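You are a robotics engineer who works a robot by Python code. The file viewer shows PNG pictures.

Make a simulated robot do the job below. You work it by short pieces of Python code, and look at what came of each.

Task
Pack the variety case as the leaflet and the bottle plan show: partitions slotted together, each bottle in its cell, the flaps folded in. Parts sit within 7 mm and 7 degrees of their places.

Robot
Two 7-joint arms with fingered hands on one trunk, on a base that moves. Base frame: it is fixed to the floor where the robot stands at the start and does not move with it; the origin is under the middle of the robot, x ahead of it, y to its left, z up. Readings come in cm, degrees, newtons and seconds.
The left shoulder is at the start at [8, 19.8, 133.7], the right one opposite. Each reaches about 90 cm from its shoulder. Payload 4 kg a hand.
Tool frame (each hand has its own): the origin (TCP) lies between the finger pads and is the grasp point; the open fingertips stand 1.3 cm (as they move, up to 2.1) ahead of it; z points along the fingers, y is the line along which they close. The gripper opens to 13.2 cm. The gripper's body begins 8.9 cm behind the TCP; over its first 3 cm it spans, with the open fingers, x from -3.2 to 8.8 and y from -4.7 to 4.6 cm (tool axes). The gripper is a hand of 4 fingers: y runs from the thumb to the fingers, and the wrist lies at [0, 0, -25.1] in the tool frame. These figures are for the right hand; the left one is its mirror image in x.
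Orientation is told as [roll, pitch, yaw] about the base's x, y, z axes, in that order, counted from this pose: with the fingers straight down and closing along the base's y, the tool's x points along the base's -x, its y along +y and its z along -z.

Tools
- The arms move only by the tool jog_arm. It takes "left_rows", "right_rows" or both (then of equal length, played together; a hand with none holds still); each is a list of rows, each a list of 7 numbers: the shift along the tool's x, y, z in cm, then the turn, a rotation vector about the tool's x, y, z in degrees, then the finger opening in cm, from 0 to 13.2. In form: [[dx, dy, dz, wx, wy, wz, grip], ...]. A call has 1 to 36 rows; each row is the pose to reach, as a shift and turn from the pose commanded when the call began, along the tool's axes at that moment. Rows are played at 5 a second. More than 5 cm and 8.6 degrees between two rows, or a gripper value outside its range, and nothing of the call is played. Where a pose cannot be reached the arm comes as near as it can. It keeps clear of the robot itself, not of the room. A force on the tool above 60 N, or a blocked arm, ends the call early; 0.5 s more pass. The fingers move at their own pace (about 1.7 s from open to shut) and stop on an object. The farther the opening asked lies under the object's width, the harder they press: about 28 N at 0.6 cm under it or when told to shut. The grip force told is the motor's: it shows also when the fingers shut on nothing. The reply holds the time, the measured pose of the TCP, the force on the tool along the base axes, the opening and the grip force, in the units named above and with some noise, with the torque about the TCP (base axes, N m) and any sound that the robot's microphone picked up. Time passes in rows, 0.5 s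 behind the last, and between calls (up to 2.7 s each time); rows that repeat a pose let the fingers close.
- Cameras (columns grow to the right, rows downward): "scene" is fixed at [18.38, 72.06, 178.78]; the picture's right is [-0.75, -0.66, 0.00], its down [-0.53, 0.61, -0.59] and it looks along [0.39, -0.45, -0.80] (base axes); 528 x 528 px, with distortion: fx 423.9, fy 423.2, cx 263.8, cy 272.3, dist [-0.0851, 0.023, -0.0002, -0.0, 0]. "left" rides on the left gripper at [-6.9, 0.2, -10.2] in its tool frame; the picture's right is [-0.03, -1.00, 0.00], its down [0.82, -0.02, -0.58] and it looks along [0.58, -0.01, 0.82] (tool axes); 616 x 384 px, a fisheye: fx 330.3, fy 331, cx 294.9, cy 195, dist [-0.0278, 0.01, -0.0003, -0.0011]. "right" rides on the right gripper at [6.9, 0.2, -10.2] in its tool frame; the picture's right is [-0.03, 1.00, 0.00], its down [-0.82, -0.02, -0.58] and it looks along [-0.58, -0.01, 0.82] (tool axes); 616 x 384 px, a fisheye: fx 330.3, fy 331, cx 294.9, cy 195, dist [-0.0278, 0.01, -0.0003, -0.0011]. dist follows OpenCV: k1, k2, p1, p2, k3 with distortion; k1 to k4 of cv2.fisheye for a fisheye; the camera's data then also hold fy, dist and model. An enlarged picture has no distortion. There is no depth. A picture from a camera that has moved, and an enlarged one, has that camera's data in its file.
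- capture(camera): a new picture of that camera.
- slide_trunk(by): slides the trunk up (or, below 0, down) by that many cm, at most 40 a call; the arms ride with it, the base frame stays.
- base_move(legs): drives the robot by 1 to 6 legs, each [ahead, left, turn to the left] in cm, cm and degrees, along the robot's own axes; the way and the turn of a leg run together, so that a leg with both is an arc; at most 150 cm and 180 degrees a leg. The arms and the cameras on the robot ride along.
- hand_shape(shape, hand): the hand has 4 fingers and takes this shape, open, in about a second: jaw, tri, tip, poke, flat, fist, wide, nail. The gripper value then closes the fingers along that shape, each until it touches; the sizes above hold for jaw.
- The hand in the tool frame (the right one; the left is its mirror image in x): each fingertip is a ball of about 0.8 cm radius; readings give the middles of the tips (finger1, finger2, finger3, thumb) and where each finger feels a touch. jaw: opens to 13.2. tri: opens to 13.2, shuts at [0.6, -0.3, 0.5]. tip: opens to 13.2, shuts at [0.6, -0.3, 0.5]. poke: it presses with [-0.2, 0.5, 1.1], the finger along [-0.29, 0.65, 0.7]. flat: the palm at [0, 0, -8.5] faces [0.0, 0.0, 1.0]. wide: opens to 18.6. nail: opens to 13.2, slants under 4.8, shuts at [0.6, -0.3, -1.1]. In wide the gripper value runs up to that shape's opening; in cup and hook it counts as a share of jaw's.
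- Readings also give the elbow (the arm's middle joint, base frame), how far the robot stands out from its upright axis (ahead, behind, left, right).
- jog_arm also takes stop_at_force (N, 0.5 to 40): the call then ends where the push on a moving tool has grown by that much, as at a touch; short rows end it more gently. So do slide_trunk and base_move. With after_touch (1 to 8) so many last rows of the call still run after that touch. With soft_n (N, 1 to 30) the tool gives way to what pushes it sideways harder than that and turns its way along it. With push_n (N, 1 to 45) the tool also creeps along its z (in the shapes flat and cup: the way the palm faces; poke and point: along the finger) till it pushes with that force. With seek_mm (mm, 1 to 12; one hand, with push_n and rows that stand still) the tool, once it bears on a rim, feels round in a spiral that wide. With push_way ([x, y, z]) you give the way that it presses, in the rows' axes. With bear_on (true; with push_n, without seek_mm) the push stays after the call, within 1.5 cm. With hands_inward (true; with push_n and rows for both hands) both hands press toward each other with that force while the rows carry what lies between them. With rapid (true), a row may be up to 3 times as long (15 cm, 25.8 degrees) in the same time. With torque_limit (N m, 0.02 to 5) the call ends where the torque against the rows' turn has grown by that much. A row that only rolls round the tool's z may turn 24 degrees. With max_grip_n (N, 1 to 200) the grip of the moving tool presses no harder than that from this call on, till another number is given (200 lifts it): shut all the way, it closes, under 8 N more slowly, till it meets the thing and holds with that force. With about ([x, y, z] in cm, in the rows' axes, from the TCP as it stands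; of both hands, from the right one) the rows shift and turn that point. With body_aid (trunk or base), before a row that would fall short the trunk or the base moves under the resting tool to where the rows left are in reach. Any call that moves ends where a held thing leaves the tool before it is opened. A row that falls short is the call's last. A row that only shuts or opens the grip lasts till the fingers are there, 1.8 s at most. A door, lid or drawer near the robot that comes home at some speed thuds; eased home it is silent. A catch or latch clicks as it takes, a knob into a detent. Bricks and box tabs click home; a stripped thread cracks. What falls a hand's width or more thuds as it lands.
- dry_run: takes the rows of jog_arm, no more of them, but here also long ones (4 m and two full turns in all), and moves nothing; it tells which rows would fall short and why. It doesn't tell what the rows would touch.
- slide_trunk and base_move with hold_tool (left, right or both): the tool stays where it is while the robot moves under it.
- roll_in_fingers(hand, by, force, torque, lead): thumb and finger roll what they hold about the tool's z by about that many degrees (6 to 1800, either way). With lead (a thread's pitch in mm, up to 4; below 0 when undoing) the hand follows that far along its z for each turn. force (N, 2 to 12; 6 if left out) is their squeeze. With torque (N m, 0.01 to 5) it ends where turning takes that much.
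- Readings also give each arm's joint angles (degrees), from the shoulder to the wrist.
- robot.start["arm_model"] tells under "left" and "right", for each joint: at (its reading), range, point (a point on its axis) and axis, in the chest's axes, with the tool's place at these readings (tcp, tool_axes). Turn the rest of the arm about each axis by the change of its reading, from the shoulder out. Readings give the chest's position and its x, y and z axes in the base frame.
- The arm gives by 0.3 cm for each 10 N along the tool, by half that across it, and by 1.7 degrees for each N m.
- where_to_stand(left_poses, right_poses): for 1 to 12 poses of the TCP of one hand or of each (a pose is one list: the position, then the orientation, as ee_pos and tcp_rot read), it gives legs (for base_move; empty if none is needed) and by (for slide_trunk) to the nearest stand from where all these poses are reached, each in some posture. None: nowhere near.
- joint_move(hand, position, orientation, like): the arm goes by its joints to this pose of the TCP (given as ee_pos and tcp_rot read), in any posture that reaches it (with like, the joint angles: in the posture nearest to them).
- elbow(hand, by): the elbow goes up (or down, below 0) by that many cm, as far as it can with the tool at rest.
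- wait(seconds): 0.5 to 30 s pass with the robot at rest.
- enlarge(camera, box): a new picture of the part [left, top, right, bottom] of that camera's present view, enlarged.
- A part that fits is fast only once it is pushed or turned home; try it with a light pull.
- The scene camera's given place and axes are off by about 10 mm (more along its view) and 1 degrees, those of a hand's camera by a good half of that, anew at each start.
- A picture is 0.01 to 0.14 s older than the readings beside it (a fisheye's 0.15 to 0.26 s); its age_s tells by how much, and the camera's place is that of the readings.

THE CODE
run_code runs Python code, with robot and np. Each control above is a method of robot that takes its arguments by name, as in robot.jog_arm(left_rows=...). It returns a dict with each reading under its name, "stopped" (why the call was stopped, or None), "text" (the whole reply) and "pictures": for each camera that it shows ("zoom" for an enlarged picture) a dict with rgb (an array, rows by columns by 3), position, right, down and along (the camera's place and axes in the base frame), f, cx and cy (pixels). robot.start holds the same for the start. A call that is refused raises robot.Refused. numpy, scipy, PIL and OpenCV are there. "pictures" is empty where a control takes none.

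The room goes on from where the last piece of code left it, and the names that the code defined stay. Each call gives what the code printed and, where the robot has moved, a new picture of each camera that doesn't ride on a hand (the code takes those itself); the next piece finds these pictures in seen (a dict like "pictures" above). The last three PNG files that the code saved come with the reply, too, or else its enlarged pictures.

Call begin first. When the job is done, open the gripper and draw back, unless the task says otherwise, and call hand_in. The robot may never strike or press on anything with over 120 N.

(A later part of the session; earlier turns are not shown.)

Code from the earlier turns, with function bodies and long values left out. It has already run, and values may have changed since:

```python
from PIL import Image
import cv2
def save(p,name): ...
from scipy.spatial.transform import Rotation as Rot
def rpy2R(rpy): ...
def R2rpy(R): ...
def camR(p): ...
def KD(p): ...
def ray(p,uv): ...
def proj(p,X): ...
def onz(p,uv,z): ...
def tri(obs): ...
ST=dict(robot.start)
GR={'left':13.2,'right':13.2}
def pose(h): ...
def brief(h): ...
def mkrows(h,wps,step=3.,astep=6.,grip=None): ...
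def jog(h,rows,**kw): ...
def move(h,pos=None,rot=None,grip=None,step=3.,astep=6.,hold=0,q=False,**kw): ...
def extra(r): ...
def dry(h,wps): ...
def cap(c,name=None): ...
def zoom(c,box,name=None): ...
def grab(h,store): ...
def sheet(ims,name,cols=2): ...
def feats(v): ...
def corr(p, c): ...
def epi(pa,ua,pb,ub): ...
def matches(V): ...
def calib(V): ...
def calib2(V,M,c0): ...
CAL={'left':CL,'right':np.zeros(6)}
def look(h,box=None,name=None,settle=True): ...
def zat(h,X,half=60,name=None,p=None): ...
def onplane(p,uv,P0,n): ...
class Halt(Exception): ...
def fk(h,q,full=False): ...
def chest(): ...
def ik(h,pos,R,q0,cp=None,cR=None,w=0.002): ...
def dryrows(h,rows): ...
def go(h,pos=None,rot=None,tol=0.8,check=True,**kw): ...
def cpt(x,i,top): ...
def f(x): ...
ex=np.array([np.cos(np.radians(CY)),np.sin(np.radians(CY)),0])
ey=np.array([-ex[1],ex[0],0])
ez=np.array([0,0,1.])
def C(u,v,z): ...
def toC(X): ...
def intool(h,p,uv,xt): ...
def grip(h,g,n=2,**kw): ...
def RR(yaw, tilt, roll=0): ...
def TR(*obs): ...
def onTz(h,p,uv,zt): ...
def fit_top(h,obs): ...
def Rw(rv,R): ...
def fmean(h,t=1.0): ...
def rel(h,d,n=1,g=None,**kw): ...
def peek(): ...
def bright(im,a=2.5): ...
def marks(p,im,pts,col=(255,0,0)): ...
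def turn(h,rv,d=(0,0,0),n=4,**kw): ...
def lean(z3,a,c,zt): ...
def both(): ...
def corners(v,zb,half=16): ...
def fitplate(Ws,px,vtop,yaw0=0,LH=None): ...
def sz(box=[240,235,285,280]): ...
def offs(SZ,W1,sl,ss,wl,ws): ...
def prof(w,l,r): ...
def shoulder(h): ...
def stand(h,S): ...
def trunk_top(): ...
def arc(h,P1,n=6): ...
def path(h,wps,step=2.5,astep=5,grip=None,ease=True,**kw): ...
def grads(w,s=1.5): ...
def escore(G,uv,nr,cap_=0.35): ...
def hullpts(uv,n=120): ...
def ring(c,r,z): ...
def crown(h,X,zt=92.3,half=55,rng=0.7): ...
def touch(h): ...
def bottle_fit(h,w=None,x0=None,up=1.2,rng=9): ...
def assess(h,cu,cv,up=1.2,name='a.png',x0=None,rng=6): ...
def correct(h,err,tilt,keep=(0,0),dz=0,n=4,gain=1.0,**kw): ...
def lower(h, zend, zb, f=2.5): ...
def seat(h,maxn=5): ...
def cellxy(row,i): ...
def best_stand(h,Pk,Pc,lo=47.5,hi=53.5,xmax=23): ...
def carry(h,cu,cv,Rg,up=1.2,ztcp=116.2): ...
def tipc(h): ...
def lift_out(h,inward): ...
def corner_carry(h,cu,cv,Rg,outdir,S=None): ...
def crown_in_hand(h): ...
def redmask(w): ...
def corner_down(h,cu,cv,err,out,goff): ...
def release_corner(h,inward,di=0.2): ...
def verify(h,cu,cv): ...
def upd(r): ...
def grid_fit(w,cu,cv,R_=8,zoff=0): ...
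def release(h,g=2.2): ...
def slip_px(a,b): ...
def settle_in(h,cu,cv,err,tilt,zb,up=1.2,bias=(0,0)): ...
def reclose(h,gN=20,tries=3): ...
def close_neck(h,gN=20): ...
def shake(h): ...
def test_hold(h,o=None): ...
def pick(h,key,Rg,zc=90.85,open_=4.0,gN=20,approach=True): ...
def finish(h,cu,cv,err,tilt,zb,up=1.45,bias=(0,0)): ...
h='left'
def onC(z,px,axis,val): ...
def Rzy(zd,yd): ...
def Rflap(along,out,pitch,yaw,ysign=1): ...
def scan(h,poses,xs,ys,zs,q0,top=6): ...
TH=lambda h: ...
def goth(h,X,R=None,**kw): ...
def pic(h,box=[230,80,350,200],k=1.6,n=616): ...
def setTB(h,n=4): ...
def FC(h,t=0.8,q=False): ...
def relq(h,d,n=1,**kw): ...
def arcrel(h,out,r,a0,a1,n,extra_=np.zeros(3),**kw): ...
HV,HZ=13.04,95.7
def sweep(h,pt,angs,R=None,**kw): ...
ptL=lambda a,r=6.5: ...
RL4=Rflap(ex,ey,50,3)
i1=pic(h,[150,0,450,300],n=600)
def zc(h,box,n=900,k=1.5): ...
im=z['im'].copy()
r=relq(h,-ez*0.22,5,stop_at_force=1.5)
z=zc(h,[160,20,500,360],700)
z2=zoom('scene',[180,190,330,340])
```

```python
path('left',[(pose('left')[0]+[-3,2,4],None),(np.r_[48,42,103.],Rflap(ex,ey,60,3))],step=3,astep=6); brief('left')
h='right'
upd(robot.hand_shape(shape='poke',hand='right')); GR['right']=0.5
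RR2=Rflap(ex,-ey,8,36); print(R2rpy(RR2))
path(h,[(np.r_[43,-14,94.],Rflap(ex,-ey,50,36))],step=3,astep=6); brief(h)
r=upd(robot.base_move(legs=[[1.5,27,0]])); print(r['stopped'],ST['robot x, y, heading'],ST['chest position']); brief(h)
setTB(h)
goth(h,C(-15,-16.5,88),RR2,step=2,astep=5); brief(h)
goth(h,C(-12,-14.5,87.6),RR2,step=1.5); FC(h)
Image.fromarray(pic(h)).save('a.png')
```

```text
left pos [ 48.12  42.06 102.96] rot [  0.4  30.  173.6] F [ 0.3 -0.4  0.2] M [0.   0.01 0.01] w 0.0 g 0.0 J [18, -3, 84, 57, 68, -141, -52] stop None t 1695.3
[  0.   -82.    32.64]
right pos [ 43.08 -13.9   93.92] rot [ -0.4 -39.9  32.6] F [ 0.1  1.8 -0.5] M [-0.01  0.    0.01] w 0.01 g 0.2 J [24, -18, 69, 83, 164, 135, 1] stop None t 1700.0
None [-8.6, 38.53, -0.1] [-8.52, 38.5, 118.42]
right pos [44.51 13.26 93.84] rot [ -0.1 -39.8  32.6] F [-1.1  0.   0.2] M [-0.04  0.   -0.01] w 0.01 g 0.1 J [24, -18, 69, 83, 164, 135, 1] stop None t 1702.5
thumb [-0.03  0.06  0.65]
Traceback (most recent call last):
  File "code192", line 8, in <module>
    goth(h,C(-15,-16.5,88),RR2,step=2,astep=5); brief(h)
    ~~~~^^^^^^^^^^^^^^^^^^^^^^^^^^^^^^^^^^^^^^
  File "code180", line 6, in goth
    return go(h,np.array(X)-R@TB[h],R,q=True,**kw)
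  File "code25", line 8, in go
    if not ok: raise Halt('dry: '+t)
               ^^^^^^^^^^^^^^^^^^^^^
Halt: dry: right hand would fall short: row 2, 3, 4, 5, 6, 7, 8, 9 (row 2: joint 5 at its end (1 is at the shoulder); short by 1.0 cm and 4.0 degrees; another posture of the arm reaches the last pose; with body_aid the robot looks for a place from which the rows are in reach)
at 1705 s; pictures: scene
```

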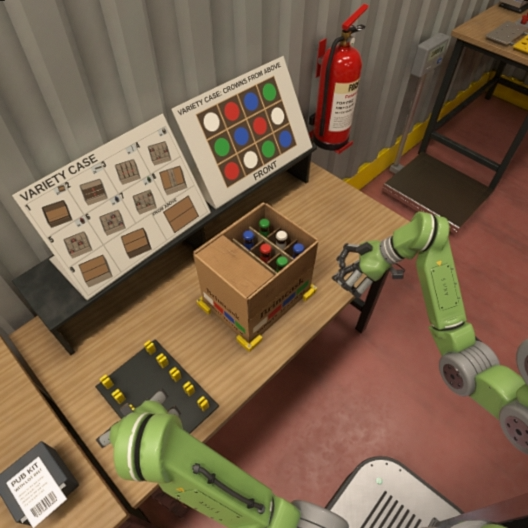

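```python
RR3=Rflap(ex,-ey,15,3); RR4=Rflap(ex,-ey,50,3)
PR=[(C(-18,-18,96),Rflap(ex,-ey,30,30)),(C(-10.5,-14,87.6),RR2),(C(-10.5,-18,88.6),RR2),(C(-8.7,-14.4,88.6),RR3),(C(-8.7,-19.5,95.7),RR3),(C(-8.7,-13,102),RR3),(C(-8.7,-7,98.5),RR3),(C(-6,-5.5,97),RR4)]
cp=chest()[0]; seen_=[]
for j5 in (-120,-60,0,60,120):
    for j6 in (-90,90):
        for j7 in (-120,0,120):
            q,e=ik(h,*PR[0],[20,-5,40,80,j5,j6,j7])
            if e<0.2 and not any(np.abs(q[4:]-s_[4:]).max()<30 for s_ in seen_):
                seen_.append(q); Q=[q]; E=0
                for P_,R_ in PR[1:]:
                    q,e=ik(h,P_,R_,q); Q.append(q); E=max(E,e)
                print(round(E,2)); print(np.array(Q).round(0))
```

```text
11.95
[[  43.  -28.   84.   61. -160.  107.    0.]
 [  37.  -12.   59.   46. -124.   83.  -18.]
 [  41.   -6.   57.   42. -125.   89.  -21.]
 [  21.  -37.   76.   59. -148.   36.   38.]
 [  29.  -34.   83.   59. -151.   50.   36.]
 [  20.  -42.   95.   61. -164.   50.   50.]
 [  12.  -48.   95.   59. -164.   38.   56.]
 [  18.  -10.   95.   19. -164.   71.   41.]]
0.0
[[  43.  -18.   67.   75.   91. -112. -104.]
 [  37.   -7.   44.   61.  103.  -85. -145.]
 [  41.   -2.   43.   56.  106.  -90. -143.]
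 [  21.  -26.   53.   79.   45.  -43. -113.]
 [  29.  -22.   60.   78.   52.  -58. -108.]
 [  19.  -26.   69.   83.   39.  -63.  -91.]
 [   8.  -29.   65.   85.   25.  -55.  -85.]
 [   5.   -2.   78.   51.   36. -105.  -60.]]
at 1705 s; pictures: none, as the robot has not moved
```

```python
path(h,[(np.r_[40,-10,104.],Rflap(ex,-ey,65,5))],step=3,astep=6); brief(h)
Rn=Rflap(ex,-ey,35,10); Pn=np.array([40,-12,104.])
q,e=ik(h,Pn,Rn,[43,-18,67,75,91,-112,-104]); print(q.round(0),e)
q0=np.array(ST['right_joint angles']); cp,cR=chest()
print(np.array([fk(h,q0+(q-q0)*s)[0]+cp for s in np.linspace(0,1,9)]).round(0))
```

```text
right pos [ 40.13  -9.78 104.17] rot [ -0.2 -24.7   2.1] F [-0.6  0.3 -0.5] M [-0.02  0.04 -0.02] w 0.01 g 0.1 J [44, 6, 91, 40, 128, 161, -15] stop None t 1707.8
[  58.   -8.   77.   65.   92. -123.  -88.] 0.000538942845567968
[[ 40. -10. 105.]
 [ 34. -25. 106.]
 [ 30. -35. 116.]
 [ 28. -37. 129.]
 [ 32. -32. 138.]
 [ 38. -23. 140.]
 [ 44. -14. 133.]
 [ 46. -11. 119.]
 [ 40. -12. 104.]]
at 1708 s; pictures: scene
```

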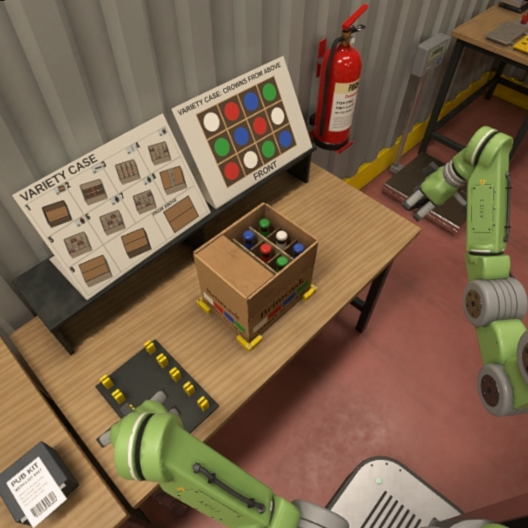

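```python
r=upd(robot.joint_move(hand='right',position=Pn.tolist(),orientation=[float(x) for x in R2rpy(Rn)],like=[float(x) for x in q])); print(extra(r)); brief(h)
path(h,[(C(-18,-18,96),Rflap(ex,-ey,30,30))],step=3,astep=6); brief(h)
goth(h,C(-12,-14.5,87.6),RR2,step=1.5); brief(h); setTB(h); FC(h)
Image.fromarray(pic(h)).save('a.png')
```

```text
Traceback (most recent call last):
  File "code195", line 1, in <module>
    r=upd(robot.joint_move(hand='right',position=Pn.tolist(),orientation=[float(x) for x in R2rpy(Rn)],like=[float(x) for x in q])); print(extra(r)); brief(h)
          ~~~~~~~~~~~~~~~~^^^^^^^^^^^^^^^^^^^^^^^^^^^^^^^^^^^^^^^^^^^^^^^^^^^^^^^^^^^^^^^^^^^^^^^^^^^^^^^^^^^^^^^^^^^^^^^^^^^^^^^^
Refused: it found no way there; nothing moved
at 1708 s; pictures: scene
```

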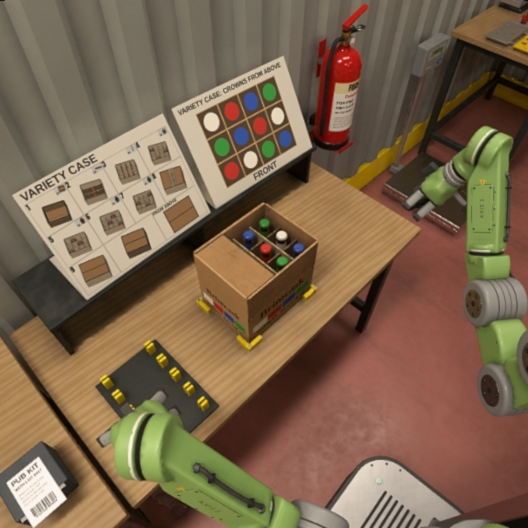

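```python
def jmove(h,q1,ss=(0.22,0.44,0.72,1.0)):
    q0=np.array(ST[h+'_joint angles'])
    for s in ss:
        qq=q0+(np.array(q1)-q0)*s; cp,cR=chest(); p,R=fk(h,qq)
        r=upd(robot.joint_move(hand=h,position=(cp+cR@p).tolist(),orientation=[float(x) for x in R2rpy(cR@R)],like=[float(x) for x in qq])); brief(h)
        if r['stopped']: raise Halt(r['stopped'])
jmove(h,q)
path(h,[(C(-18,-18,96),Rflap(ex,-ey,30,30))],step=3,astep=6); brief(h)
goth(h,C(-12,-14.5,87.6),RR2,step=1.5); brief(h); setTB(h); FC(h)
Image.fromarray(pic(h)).save('a.png')
```

```text
right pos [ 30.67 -33.18 112.99] rot [-58.2  20.4  21.5] F [ 0.1  0.4 -0.4] M [ 0.03  0.03 -0.01] w 0.01 g 0.1 J [47, 3, 86, 49, 120, 100, -32] stop None t 1709.5
right pos [ 29.59 -35.05 134.5 ] rot [-157.5   62.1  -54.2] F [-0.2  0.2  0.2] M [ 0.01  0.   -0.02] w 0.01 g 0.0 J [50, 0, 82, 55, 114, 36, -48] stop None t 1711.5
right pos [ 43.13 -15.97 136.2 ] rot [ 126.3  -16.3 -108.3] F [0.1 1.  0.2] M [ 0.01 -0.05  0.02] w 0.01 g 0.0 J [54, -4, 79, 61, 100, -44, -65] stop None t 1713.7
right pos [ 39.91 -12.02 105.2 ] rot [  0.4 -54.9   6.1] F [ 0.2 -0.7  0.1] M [-0.03  0.   -0.01] w 0.01 g 0.0 J [59, -9, 78, 66, 92, -123, -88] stop None t 1715.9
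right pos [45.76  3.4  96.11] rot [ -0.5 -59.8  27.4] F [ 0.2  1.2 -0.1] M [ 0.   -0.01 -0.01] w 0.01 g 0.0 J [43, -19, 66, 76, 90, -111, -106] stop None t 1718.0
right pos [51.58  5.83 87.63] rot [  1.3 -82.1  31. ] F [-0.2  0.   0.3] M [-0.03  0.   -0.03] w 0.01 g 0.0 J [40, -8, 42, 63, 105, -87, -145] stop None t 1720.1
thumb [-0.03  0.06  0.65]
F [ 0.1  0.1 -0.1] thumb [-11.87 -14.69  87.6 ]
at 1723 s; pictures: scene, a.png
```

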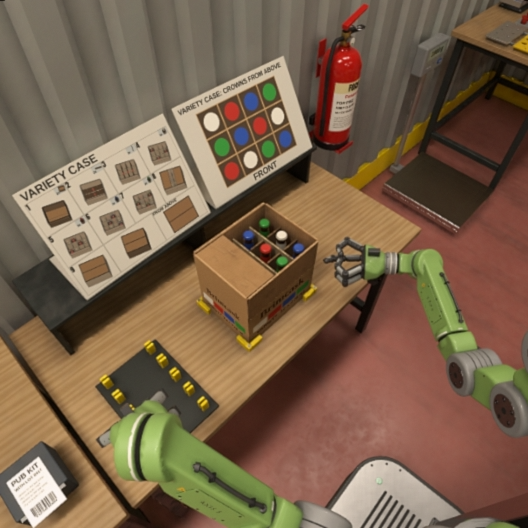

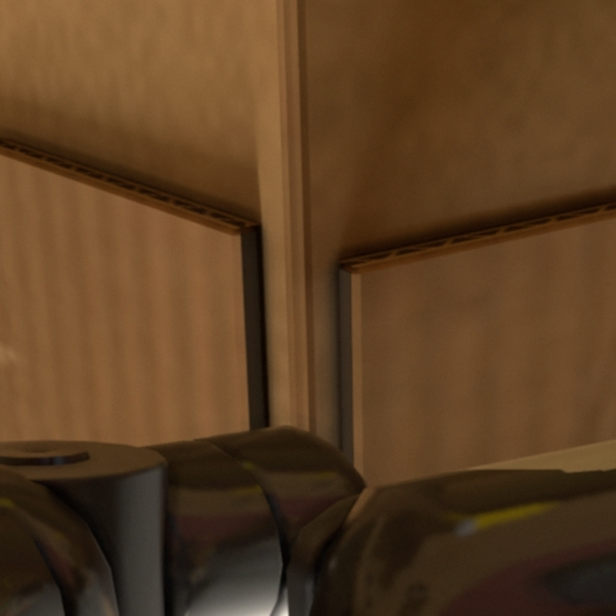

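```python
def probe(h,Xf,along,offs,edge,back=1.45,fi=3):
    # Xf(s,o): thumb centre for coordinate s along the hinge and offset o ; edge: s of the flap's side edge
    ims=[]; ac=np.array([along@ex,along@ey,0]); c0=C(0,0,0)
    for o in offs:
        s=(TH(h)-c0)@along
        if s>edge-back+0.1: relq(h,along*(edge-back-s),3)
        goth(h,Xf(edge-back,o))
        r=relq(h,along*1.05,15,stop_at_force=2); print(o,bool(r['stopped']))
        A=[FC(h,0.7) for k in range(2)]; ims.append(pic(h,n=400))
        T=[a[2][fi] for a in A if a[2][fi] is not None]
        if not r['stopped'] and not T: break
        if T and np.mean(T,0)@ac>edge-0.08: break
    sheet(ims,'a.png',3)
probe(h,lambda s,o:C(s,-o,87.6),ex,(13.3,13.4,13.5,13.6,13.7),-9.28)
```

```text
13.3 True
F [-2.7 -0.6  0.1] thumb [-10.39 -13.23  87.67] f4 [ -9.73 -12.67  87.33] tool [0.17 0.   1.38]
F [-3.6 -0.7 -0.7] thumb [-10.49 -13.06  87.64] f4 [ -9.62 -12.55  87.3 ] tool [0.14 0.03 1.6 ]
13.4 False
F [-1.  -0.8 -0.7] thumb [ -9.94 -13.62  87.52] f4 [ -9.34 -13.04  87.32] tool [0.1  0.12 1.32]
F [-0.8 -0.5 -0.3] thumb [ -9.94 -13.62  87.52] f4 [ -9.4  -13.12  87.32] tool [0.11 0.09 1.23]
13.5 True
F [-1.4 -0.2  0.3] thumb [ -9.97 -13.6   87.64] f4 [ -9.12 -13.18  87.27] tool [ 0.24 -0.18  1.47]
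F [-1.7 -0.1 -0.3] thumb [ -9.97 -13.6   87.64] f4 [ -9.11 -13.08  87.29] tool [ 0.21 -0.1   1.54]
at 1741 s; pictures: scene, a.png
```

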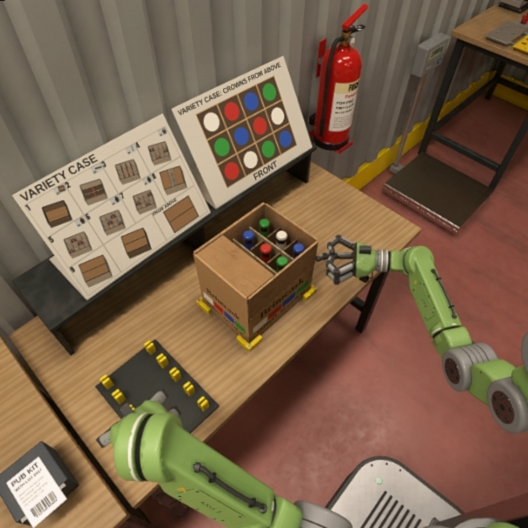

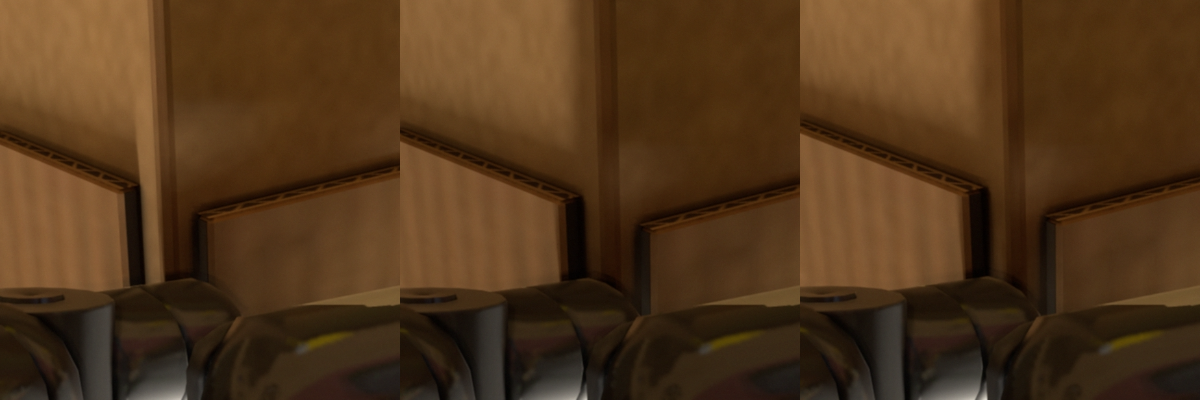

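```python
def drag(h,along,out,fi=3,rad=8.15,amax=30):
    ims=[]
    F,T,tc=FC(h,0.6); ac=np.array([along@ex,along@ey,0])
    for k in range(3):
        if F@ac<-4: break
        relq(h,along*0.1,3); F,T,tc=FC(h,0.8)
    for k in range(3):
        relq(h,out*0.2+along*0.02,5); F,T,tc=FC(h,0.7)
        if tc[fi] is None: break
    ims.append(pic(h,n=400))
    if tc[fi] is not None:
        for a0,a1 in [(4,16),(16,amax)]:
            arcrel(h,out,rad,a0,a1,12,extra_=along*0.04); F,T,tc=FC(h,0.8); ims.append(pic(h,[170,20,410,260],n=400))
            if tc[fi] is None: break
    relq(h,-along*0.9,6); FC(h,0.6); ims.append(pic(h,[170,20,410,260],n=400))
    sheet(ims,'a.png',4)
drag(h,ex,-ey)
```

```text
F [-2.2  0.1 -0.9] thumb [ -9.99 -13.59  87.6 ] f4 [ -9.18 -13.08  87.37] tool [ 0.09 -0.09  1.48]
F [-4.  -0.6  0.7] thumb [ -9.97 -13.5   87.61] f4 [ -9.23 -13.05  87.25] tool [0.27 0.   1.43]
F [-4.6  0.4 -0.3] thumb [ -9.97 -13.53  87.58] f4 [ -9.24 -13.05  87.3 ] tool [0.19 0.03 1.42]
F [-7.1  0.3  0.7] thumb [ -9.99 -13.75  87.64] f4 [ -9.19 -13.44  87.42] tool [ 0.11 -0.09  1.46]
F [-8.1 -0.9  0.7] thumb [ -9.69 -14.07  87.56] f4 [ -9.08 -13.65  87.25] tool [ 0.21 -0.09  1.39]
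F [-7.6  0.2  1.5] thumb [ -9.76 -14.26  87.7 ] f4 [ -9.18 -13.82  87.4 ] tool [ 0.2  -0.06  1.37]
F [-7.8  0.1  0.2] thumb [ -9.72 -15.9   87.9 ] f4 [ -9.12 -15.35  87.63] tool [0.16 0.02 1.45]
F [-0.8 -0.  -0.6] thumb [ -9.63 -17.86  88.65] 
F [-0.4 -0.7 -0.5] thumb [-10.48 -17.78  88.85]
at 1760 s; pictures: scene, a.png
```

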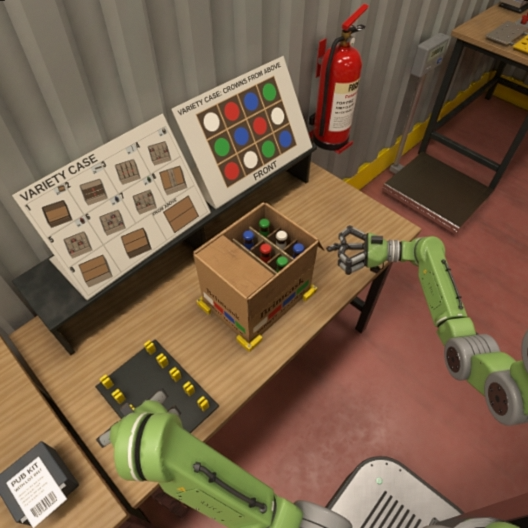

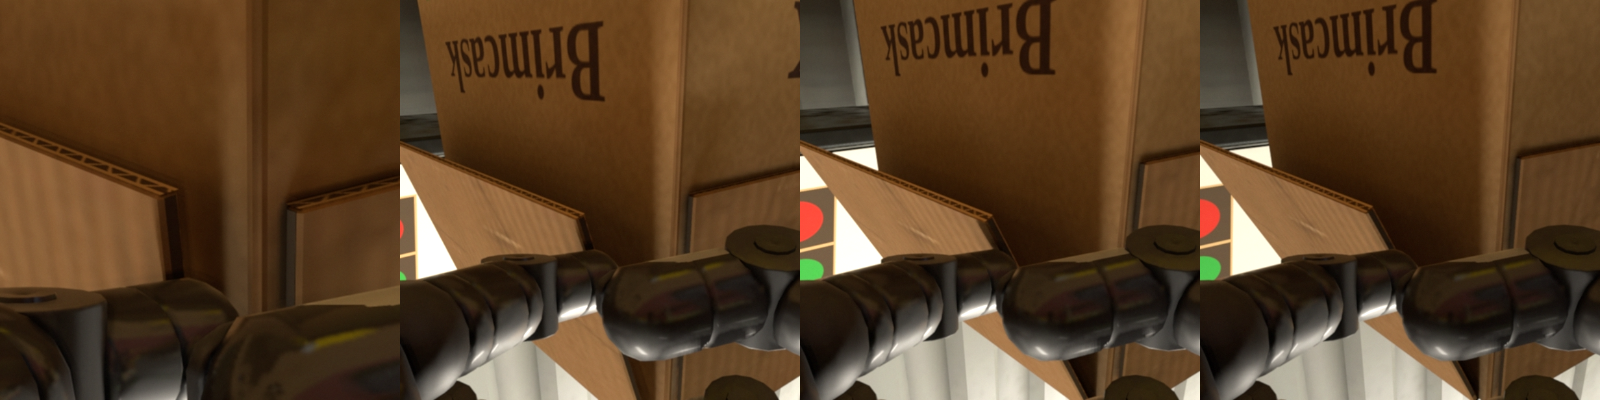

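```python
goth(h,C(-11.5,-14.6,88.4),RR3,step=1,astep=4); brief(h)
r=goth(h,C(-8.2,-14.4,88.4),step=0.25,stop_at_force=3); FC(h)
ptR=lambda a,r=6.5: C(-8.2,-HV-r*np.sin(np.radians(a)),HZ-r*np.cos(np.radians(a)))
r=sweep(h,ptR,np.linspace(15,90,17),stop_at_force=5); FC(h); i1=pic(h,[150,0,450,300],n=500); assert not r['stopped']
r=sweep(h,ptR,np.linspace(96,180,15),stop_at_force=5); FC(h); i2=pic(h,[150,0,450,300],n=500); assert not r['stopped']
r=sweep(h,ptR,np.linspace(185,245,13),stop_at_force=5); FC(h); brief(h)
z=zoom('scene',[190,190,340,340]); 
sheet([i1,i2,cv2.resize(z['rgb'],(500,500))],'a.png',3)
```

```text
right pos [51.79  6.41 88.44] rot [ -1.  -75.2   0.7] F [ 0.5  0.  -0.1] M [-0.01 -0.03 -0.02] w 0.01 g 0.0 J [24, -33, 53, 83, 51, -42, -120] stop None t 1762.5
F [-0.3 -0.1 -1.4] thumb [ -8.35 -14.7   88.61] f4 [ -9.2  -16.51  88.5 ] tool [ 0.3  -1.79 -0.42]
F [ 0.1  0.  -1.1] thumb [ -8.2  -19.65  95.47] 
F [ 0.4 -0.4 -0.2] thumb [ -8.52 -13.28 102.3 ] 
F [-0.3 -0.  -0.6] thumb [-8.17 -7.16 98.49] 
right pos [55.57 13.56 98.61] rot [ -0.8 -75.2   0.2] F [-0.3  0.  -0.6] M [-0.02  0.    0.02] w 0.01 g 0.1 J [8, -31, 64, 85, 24, -51, -87] stop None t 1781.1
at 1781 s; pictures: scene, a.png
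```

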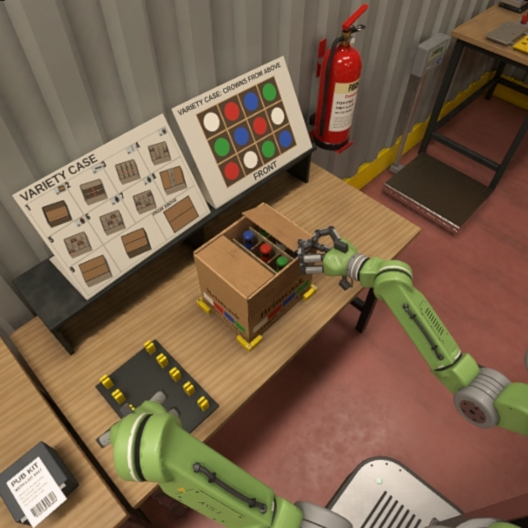

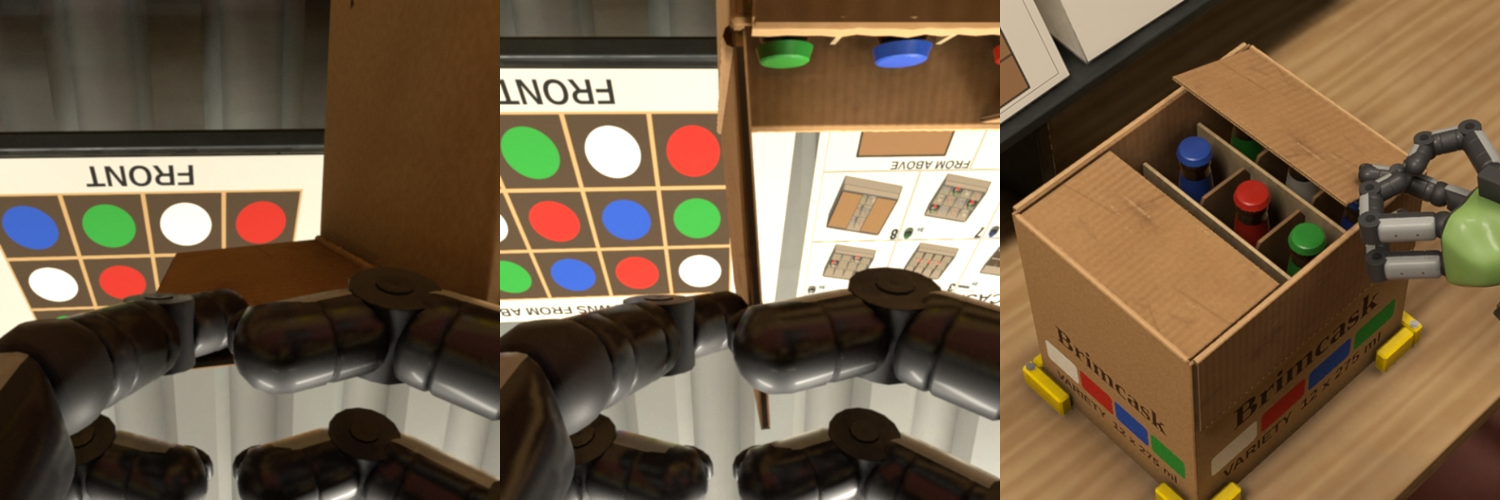

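```python
goth(h,C(-7.5,-6.5,100.2),step=1); goth(h,C(-5.5,-5.5,100),RR4,step=1,astep=5); brief(h)
r=relq(h,-ez*3.0,12,stop_at_force=2); print(r['stopped']); FC(h)
r=relq(h,-ez*0.8,16,stop_at_force=1.5); print(r['stopped']); FC(h,1)
relq(h,ez*5,5); FC(h,1)
path(h,[(np.r_[48,2,105.],None)],step=3)
z=zoom('scene',[180,190,330,340]); Image.fromarray(cv2.resize(z['rgb'],(800,800))).save('a.png')
```

```text
right pos [ 58.54  14.97 100.74] rot [ -0.1 -40.1  -0.2] F [ 0.2 -0.6  0.5] M [ 0.04  0.02 -0.07] w 0.01 g 0.0 J [5, -2, 82, 48, 36, -106, -60] stop None t 1783.9
None
F [-0.2  0.6 -0.1] thumb [-5.44 -5.57 97.15] 
None
F [ 0.9 -0.1  1.7] thumb [-5.55 -5.76 96.61] f4 [-4.9  -5.65 95.67] tool [0.09 0.05 1.62]
F [-0.4 -0.6  0.2] thumb [ -5.65  -5.59 101.39]
at 1796 s; pictures: scene, a.png
```

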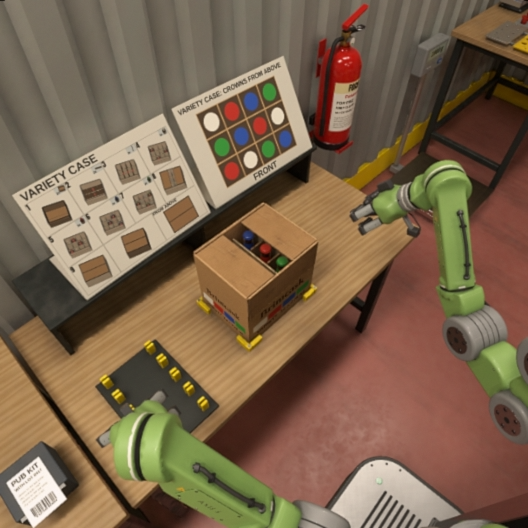

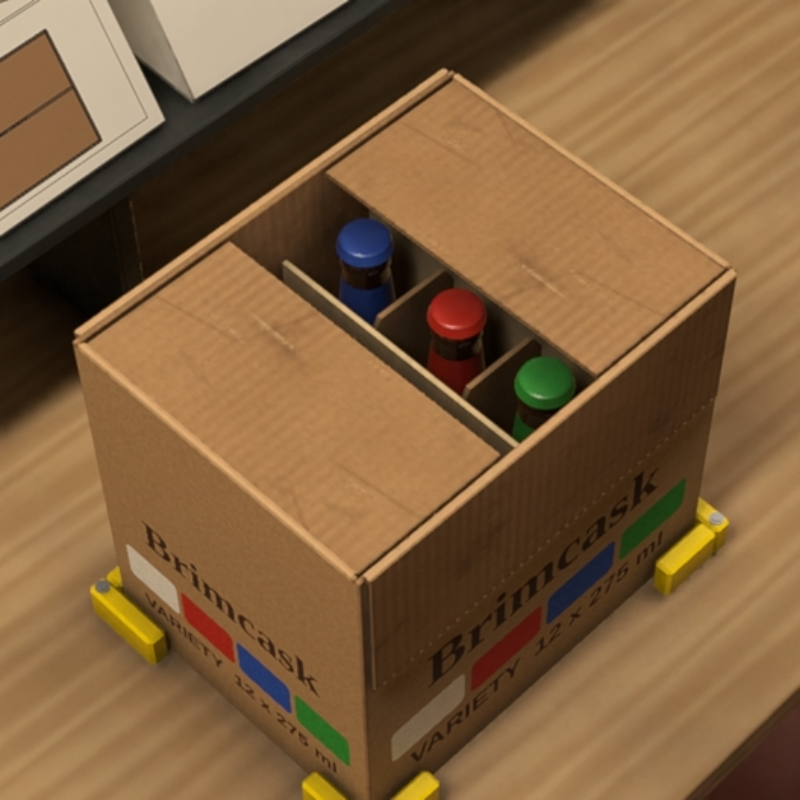

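```python
path(h,[(np.r_[50,0,104.],Rflap(ex,-ey,35,3))],step=3)
pr=look('right'); ps=cap('scene')
zs=zoom('scene',[160,40,340,220])
Image.fromarray(bright(pr['rgb'],1.2)).resize((1232,768)).save('a.png'); Image.fromarray(zs['rgb']).resize((1056,1056)).save('b.png'); print(zs['rgb'].shape)
```

```text
(528, 528, 3)
at 1798 s; pictures: scene, a.png, b.png
```

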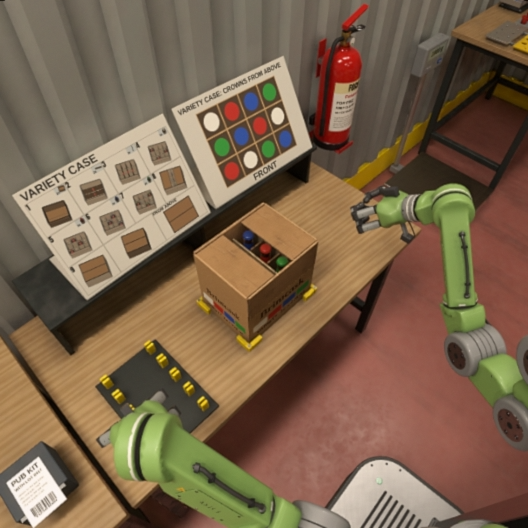

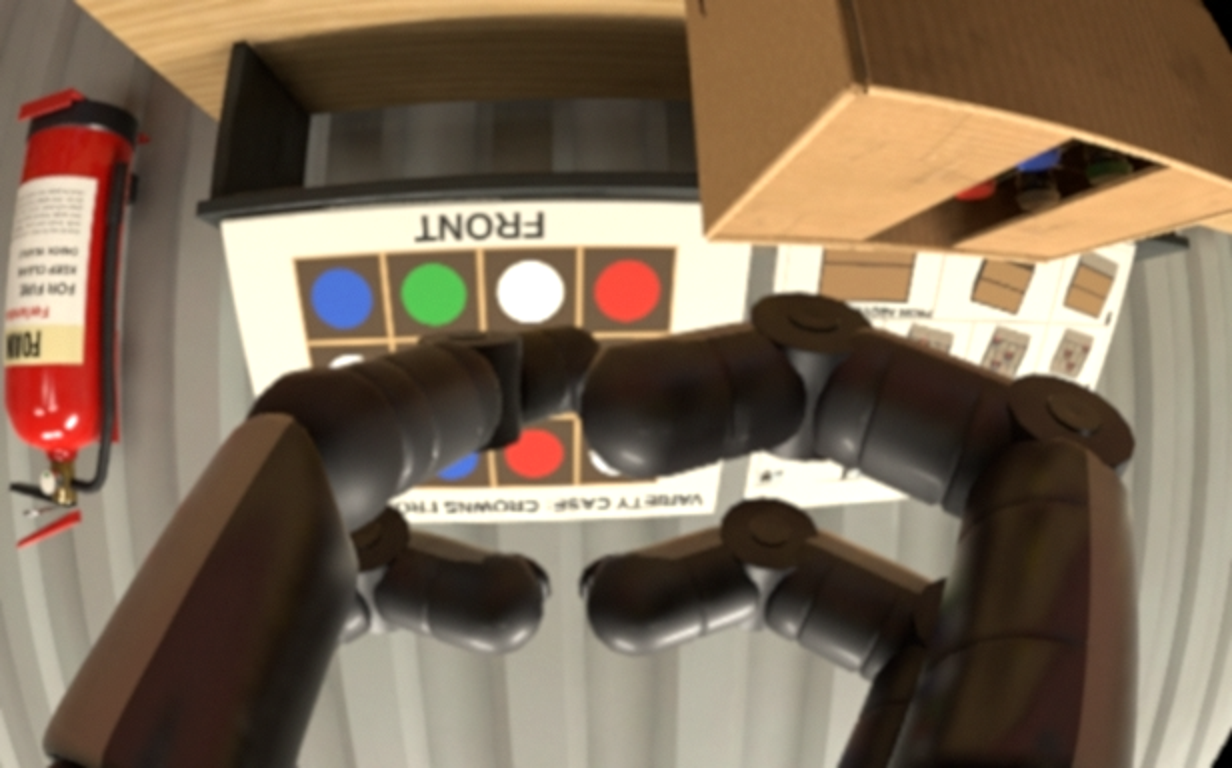

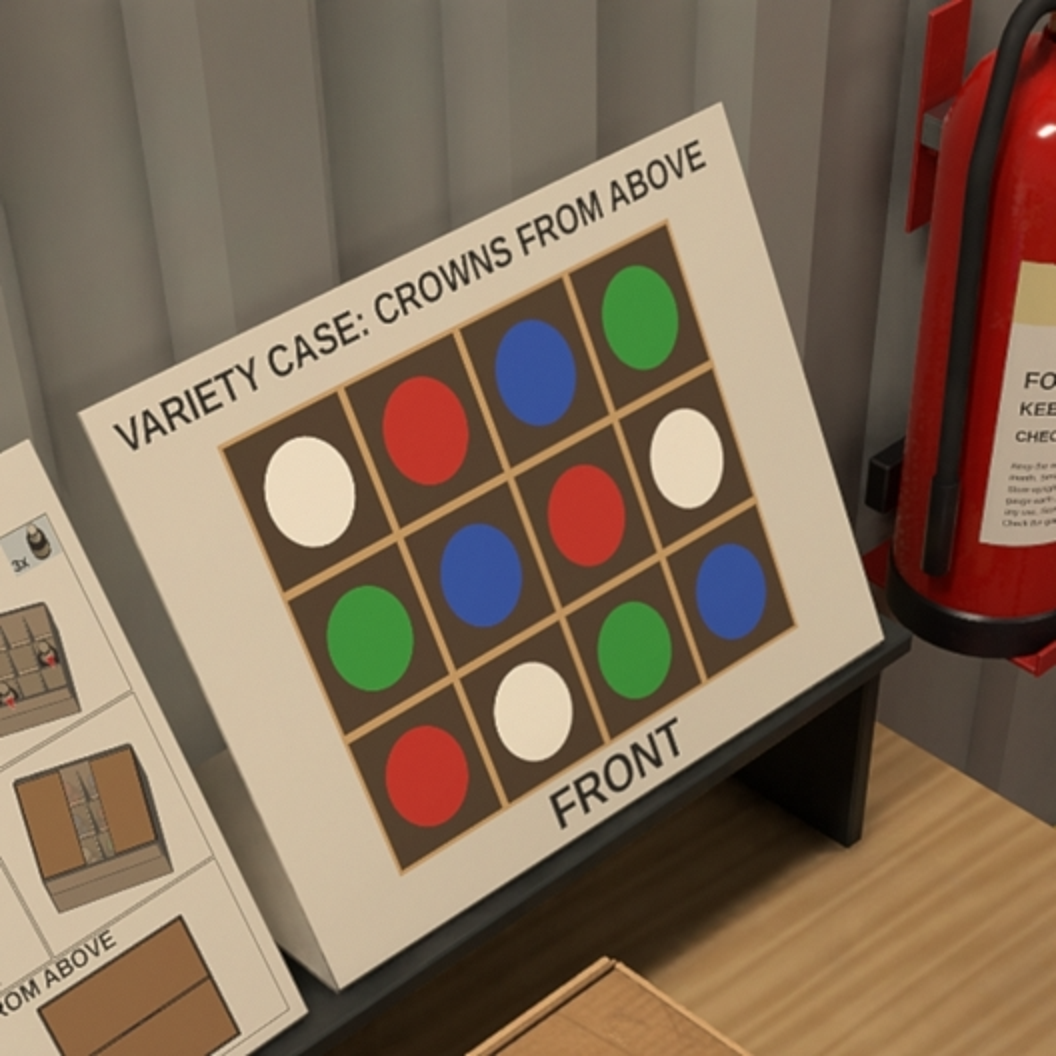

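```python
zsc=corr(zs,CAL['scene']) if 'scene' in CAL else zs
for nm,a,b in [('case far right',(706,238),(612,962)),('shelf corner top',(198,211),(910,634)),('board low right',(220,221),(885,638)),('board top left',(716,511),(79,412)),('blue near',(342,298),(731,592)),('red near',(627,290),(427,776)),('red far',(534,454),(426,431)),('leg foot',(247,42),(848,848))]:
    X,e=tri([(pr,np.array(a)/2),(zsc,np.array(b)/2)]); print(nm,X,toC(X),e)
```

```text
case far right [74.58  7.22 95.5 ] [ 10.55 -12.41  95.5 ] [0.22, 0.22]
shelf corner top [ 84.03 -31.28  88.4 ] [ 22.24 -50.29  88.4 ] [0.19, 0.19]
board low right [ 84.17 -28.89  89.48] [ 22.24 -47.9   89.48] [0.28, 0.28]
board top left [102.53  12.49 116.13] [ 38.14  -5.51 116.13] [0.07, 0.07]
blue near [ 88.55 -19.27  95.88] [ 26.05 -38.04  95.88] [0.26, 0.26]
red near [90.61  3.56 95.95] [ 26.77 -15.13  95.95] [0.18, 0.18]
red far [ 97.29  -4.68 109.3 ] [ 33.92 -22.96 109.3 ] [0.27, 0.27]
leg foot [ 85.85 -29.7   71.59] [ 23.96 -48.61  71.59] [0.27, 0.27]
at 1798 s; pictures: none, as the robot has not moved
```

```python
upd(robot.hand_shape(shape='nail',hand='right')); jog('right',[[0,0,0,0,0,0,4.4]]*6); print(ST['right_fingertips'])
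z=zc('right',[130,40,460,370],990); Image.fromarray(z['im']).save('a.png'); Pz,Rz=pose('right')
RA=Rflap(ey,ex,12,12,-1)
def Rpoke(along,out,pitch,yaw,roll):
    R=Rflap(along,out,pitch,yaw,-1); return R@Rot.from_euler('z',roll,degrees=True).as_matrix()
for roll in (0,-90,90): print(roll,Rpoke(ey,ex,12,0,roll)[:,1])
for roll in (0,-90):
    RB=Rpoke(ey,ex,12,0,roll)
    PF=[(C(5,-18,100),RA),(C(7.5,-12.3,86),RA),(C(10.5,-12.3,86.6),RA),(C(11.3,-12,88),RB),(C(15.4,-12,95.8),RB),(C(9.9,-12,101.5),RB),(C(4.5,-12,98.5),RB)]
    res=scan('right',PF,[6,11,15],[-35,-25,-15,-5],[100,108,116],[-10,20,60,40,-60,-110,0],4)
```

```text
[[1.84, 2.96, -1.12], [-1.85, 2.95, -1.1], [-1.82, -2.95, -1.05], [1.97, -3.0, -1.17]]
0 [ 1.   -0.06  0.  ]
-90 [0.01 0.21 0.98]
90 [-0.01 -0.21 -0.98]
12 [ 15. -25. 108.] [-32.  25.   7.  14.  82. -96.  23.] [-24.  63.  62.  47. 104. -72.  63.]
10 [ 15. -15. 116.] [ -22.    4.   20.   12.   93. -107.   19.] [-14.  47.  70.  43. 111. -81.  51.]
10 [ 15. -25. 100.] [-32.  30.  25.  12.  82. -99.  34.] [-24.  61.  64.  31. 102. -75.  67.]
9 [ 15. -15. 108.] [ -22.    7.   40.   11.   93. -109.   32.] [-14.  39.  77.  32. 112. -83.  58.]
12 [ 15. -25. 108.] [-32.  29.   7.  14.  82. -96. -47.] [-24.  63.  62.  65. 104. -74.  54.]
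10 [ 15. -15. 116.] [ -22.   13.   20.   12.   92. -107.  -55.] [-14.  47.  70.  65. 111. -82.  49.]
10 [ 15. -25. 100.] [-32.  37.  18.  12.  82. -99. -38.] [-24.  62.  64.  54. 102. -78.  62.]
9 [ 15. -15. 108.] [ -22.   14.   35.   11.   92. -109.  -44.] [-14.  40.  77.  56. 112. -86.  58.]
at 1802 s; pictures: scene, a.png
```

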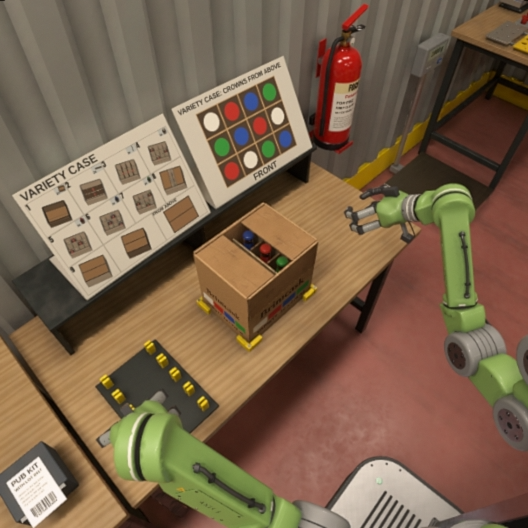

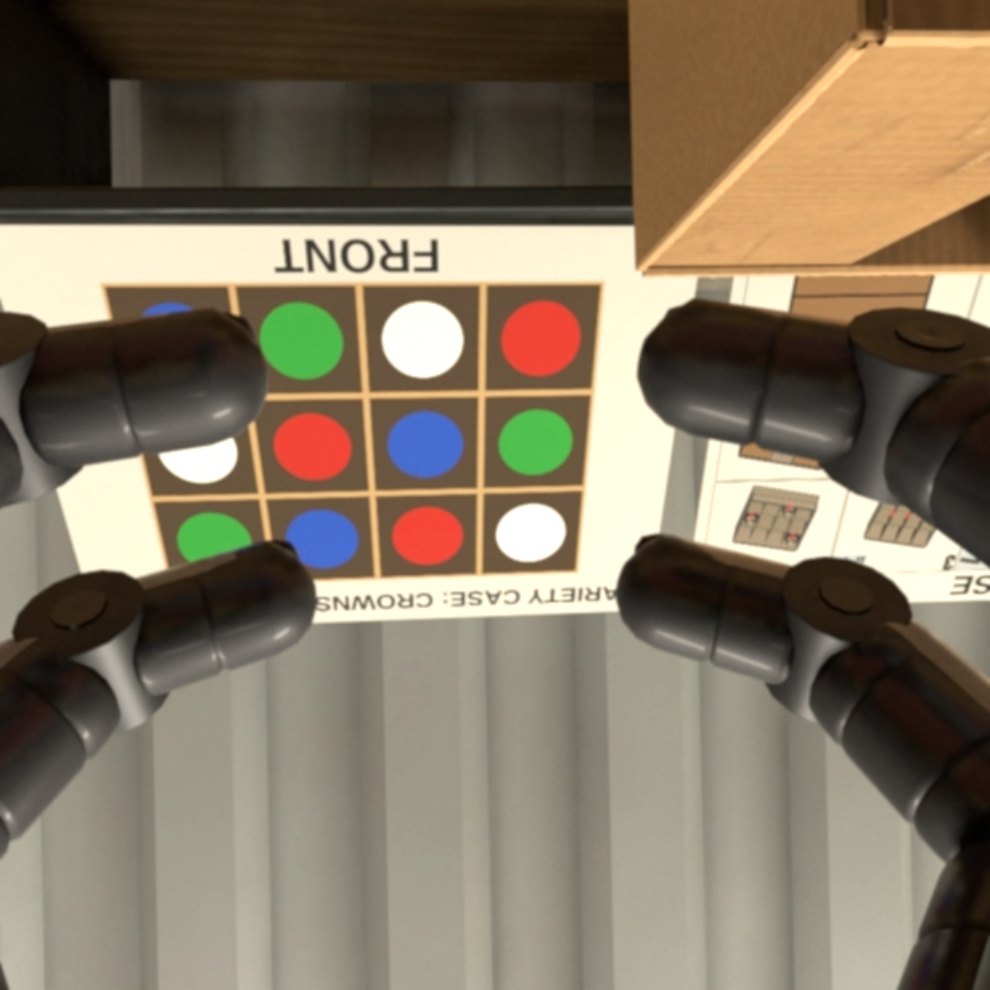

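```python
for nm,px,x in [('DIP far L',(78,609),-0.9),('DIP far R',(846,594),-0.9),('DIP near R',(930,336),2.7),('nail far L',(286,544),-1.8),('nail far R',(646,541),-1.8),('nail near L',(243,320),1.8),('ball far L',(262,592),-1.8),('ball far R',(670,587),-1.8),('ball near R',(706,370),1.8)]:
    X=onplane(z,np.array(px)*z['s'],Pz+Rz[:,0]*x,Rz[:,0]); print(nm,Rz.T@(X-Pz))
print(ST['stands out'])
```

```text
DIP far L [-0.9  -5.01 -2.09]
DIP far R [-0.9   4.85 -2.12]
DIP near R [ 2.7   4.9  -2.05]
nail far L [-1.8  -2.94  0.15]
nail far R [-1.8   2.73  0.04]
nail near L [ 1.8  -3.04  0.69]
ball far L [-1.8  -3.08 -0.91]
ball far R [-1.8   2.91 -0.99]
ball near R [ 1.8   2.95 -1.03]
[60.4, 27.5, 38.4, 45.9]
at 1802 s; pictures: none, as the robot has not moved
```

```python
r=upd(robot.base_move(legs=[[0,-40,0]])); print(r['stopped'],ST['robot x, y, heading']); brief('left'); brief('right')
hl='left'
W=arc(hl,[16,66,98],n=8); Ra=pose(hl)[1]
path(hl,[(p,Rw(ez*55*(i+1)/len(W),Ra)) for i,p in enumerate(W)],step=3,astep=6); brief(hl)
path('right',[(np.r_[42,-40,106.],None)],step=3); brief('right')
Image.new('RGB',(8,8)).save('a.png')
```

```text
None [-8.9, -0.99, -0.1]
left pos [ 49.65  29.47 102.99] rot [  0.4  30.1 173.6] F [0.2 0.  0.1] M [0.01 0.   0.03] w 0.0 g 0.0 J [18, -2, 89, 50, 68, -142, -52] stop None t 1805.1
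right pos [ 49.89 -39.51 104.  ] rot [  0.2 -55.1  -0.4] F [0.4 0.4 0.5] M [ 0.    0.   -0.03] w 4.27 g 0.1 J [32, -15, 78, 75, 60, -107, -76] stop None t 1805.1
left pos [15.98 65.96 97.99] rot [   0.5   30.  -131.6] F [-0.5  0.8  0.2] M [-0.01  0.03 -0.01] w 0.0 g 0.0 J [78, -10, 87, 56, 65, -134, -62] stop None t 1810.8
right pos [ 41.92 -39.88 106.02] rot [  0.3 -55.1  -0.5] F [-0.5 -0.3  0.3] M [ 0.    0.03 -0.04] w 4.25 g 0.1 J [40, -29, 87, 86, 72, -117, -73] stop None t 1811.9
at 1812 s; pictures: scene, a.png
```

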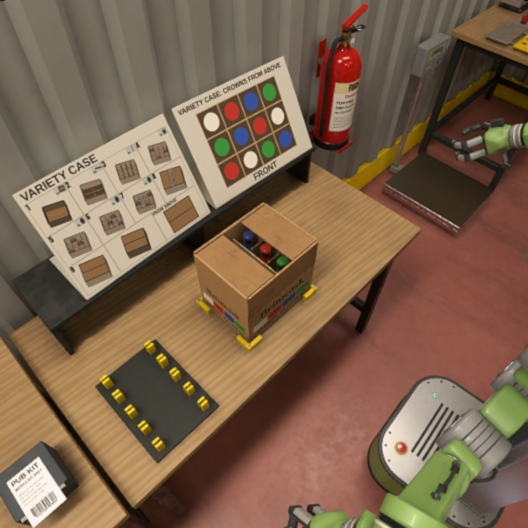

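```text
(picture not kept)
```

```python
h='right'
RA=Rflap(ey,ex,20,20,-1)
Pn=np.array([44,-6,113.]); q,e=ik(h,Pn,RA,[-25,20,70,35,100,-90,50]); print(q.round(0),e)
q0=np.array(ST['right_joint angles']); cp,cR=chest(); print(q0,cp)
for s in np.linspace(0,1,7):
    p,R,P=fk(h,q0+(q-q0)*s,True); print((p+cp).round(0),R[:,2].round(1),(P[5]+cp).round(0))
PF=[(C(5,-18,100),RA),(C(7.7,-12.3,85.7),RA),(C(9,-12.3,85.8),RA)]
RB=Rpoke(ey,ex,15,0,-90)
PF+=[(C(11.3,-12,88),RB),(C(15.4,-12,95.8),RB),(C(9.9,-12,101.5),RB),(C(4.5,-12,98.5),RB)]
res=scan('right',PF,[13,15],[-28,-22,-16],[106,110,114],q,6)
```

```text
[   8.   28.   83.    2.  154. -164.   90.] 1.0099689128652747
[  40.5  -28.7   87.1   85.5   71.7 -117.4  -72.9] [ -8.61  -1.27 118.36]
[ 42. -40. 106.] [ 0.8 -0.  -0.6] [ 21. -40. 121.]
[ 45. -33. 104.] [ 0.7  0.3 -0.6] [ 27. -41. 120.]
[ 47. -27. 104.] [ 0.6  0.5 -0.6] [ 33. -40. 120.]
[ 48. -21. 105.] [ 0.4  0.7 -0.6] [ 38. -39. 120.]
[ 47. -15. 107.] [ 0.2  0.8 -0.5] [ 43. -36. 120.]
[ 46. -10. 110.] [-0.1  0.9 -0.4] [ 47. -33. 121.]
[ 44.  -5. 113.] [-0.2  0.9 -0.3] [ 50. -28. 121.]
12 [ 15. -22. 110.] [ -30.   38.  -12.   14.   83. -113.  -42.] [-22.  76.  56.  82. 106. -80.  57.]
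12 [ 13. -16. 110.] [ -23.   32.   -0.   14.   91. -121.  -42.] [-15.  69.  56.  76. 113. -87.  59.]
11 [ 15. -16. 114.] [ -24.   20.   13.   13.   90. -119.  -47.] [-16.  56.  62.  71. 112. -84.  57.]
11 [ 15. -16. 106.] [ -24.   22.   28.   13.   90. -123.  -36.] [-16.  50.  64.  63. 115. -89.  66.]
11 [ 15. -22. 106.] [ -30.   33.    9.   13.   84. -114.  -37.] [-22.  66.  56.  68. 108. -82.  61.]
11 [ 15. -16. 110.] [ -24.   19.   24.   13.   90. -121.  -42.] [-16.  51.  64.  66. 113. -86.  62.]
at 1812 s; pictures: none, as the robot has not moved
```

```python
cpF=np.array([15,-20,110.]); cp,cR=chest()
q,e=ik(h,C(0,-26,104),Rflap(ey,ex,25,5,-1),[-25,20,70,35,100,-90,50],cp=cpF); print(q.round(0),e)
q0=np.array(ST['right_joint angles'])
for s in np.linspace(0,1,7):
    p,R,P=fk(h,q0+(q-q0)*s,True); print((p+cp).round(0),R[:,2].round(1),(P[5]+cp).round(0))
assert e<0.2
wps=[]
for s in np.linspace(0,1,9)[1:]:
    p,R=fk(h,q0+(q-q0)*s); wps.append((cp+cR@p,cR@R))
path(h,wps[:4],step=3.5,astep=6); path(h,wps[4:],step=3.5,astep=6); brief(h)
r=upd(robot.base_move(legs=[[0,-19,0],[23.7,0,0]])); print(r['stopped'],ST['robot x, y, heading'],ST['chest position']); brief('left'); brief('right')
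Image.new('RGB',(8,8)).save('a.png')
```

```text
[ -15.    1.   93.   35.  102. -118.   81.] 0.0007638139540277315
[ 42. -40. 106.] [ 0.8 -0.  -0.6] [ 21. -40. 121.]
[ 46. -32. 106.] [ 0.8  0.2 -0.6] [ 26. -37. 121.]
[ 49. -23. 107.] [ 0.7  0.4 -0.6] [ 31. -34. 121.]
[ 49. -13. 108.] [ 0.6  0.6 -0.5] [ 35. -29. 121.]
[ 48.  -4. 109.] [ 0.4  0.8 -0.5] [ 38. -23. 122.]
[ 45.   5. 111.] [ 0.2  0.9 -0.5] [ 40. -17. 122.]
[ 40.  13. 112.] [-0.   0.9 -0.4] [ 40. -10. 123.]
right pos [ 39.73  12.86 112.47] rot [  0.   65.2 -88.6] F [-0.3 -0.7 -0.1] M [ 0.01  0.   -0.01] w 4.25 g 0.1 J [-15, 0, 96, 32, 102, -117, 79] stop None t 1820.6
None [15.06, -20.18, -0.3] [15.08, -20.1, 118.37]
left pos [39.44 46.95 98.06] rot [   0.5   30.1 -131.3] F [0.1 0.3 0.5] M [-0.02 -0.03 -0.03] w 0.0 g 0.0 J [78, -11, 88, 56, 65, -134, -62] stop None t 1823.8
right pos [ 63.27  -6.06 112.52] rot [  0.4  65.3 -87.8] F [-0.6 -0.6 -0.4] M [0.02 0.03 0.01] w 4.25 g 0.1 J [-15, 0, 97, 32, 102, -117, 79] stop None t 1823.8
at 1824 s; pictures: scene, a.png
```

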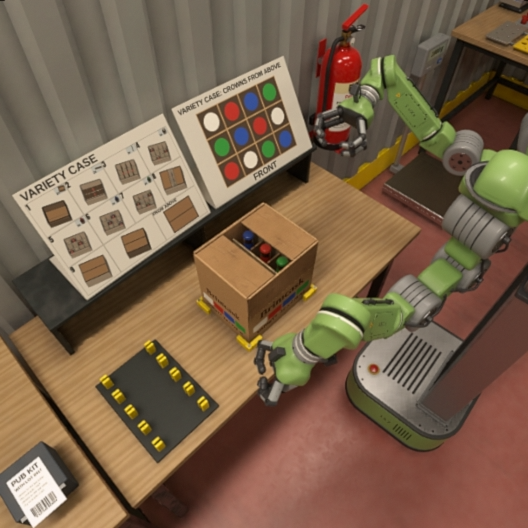

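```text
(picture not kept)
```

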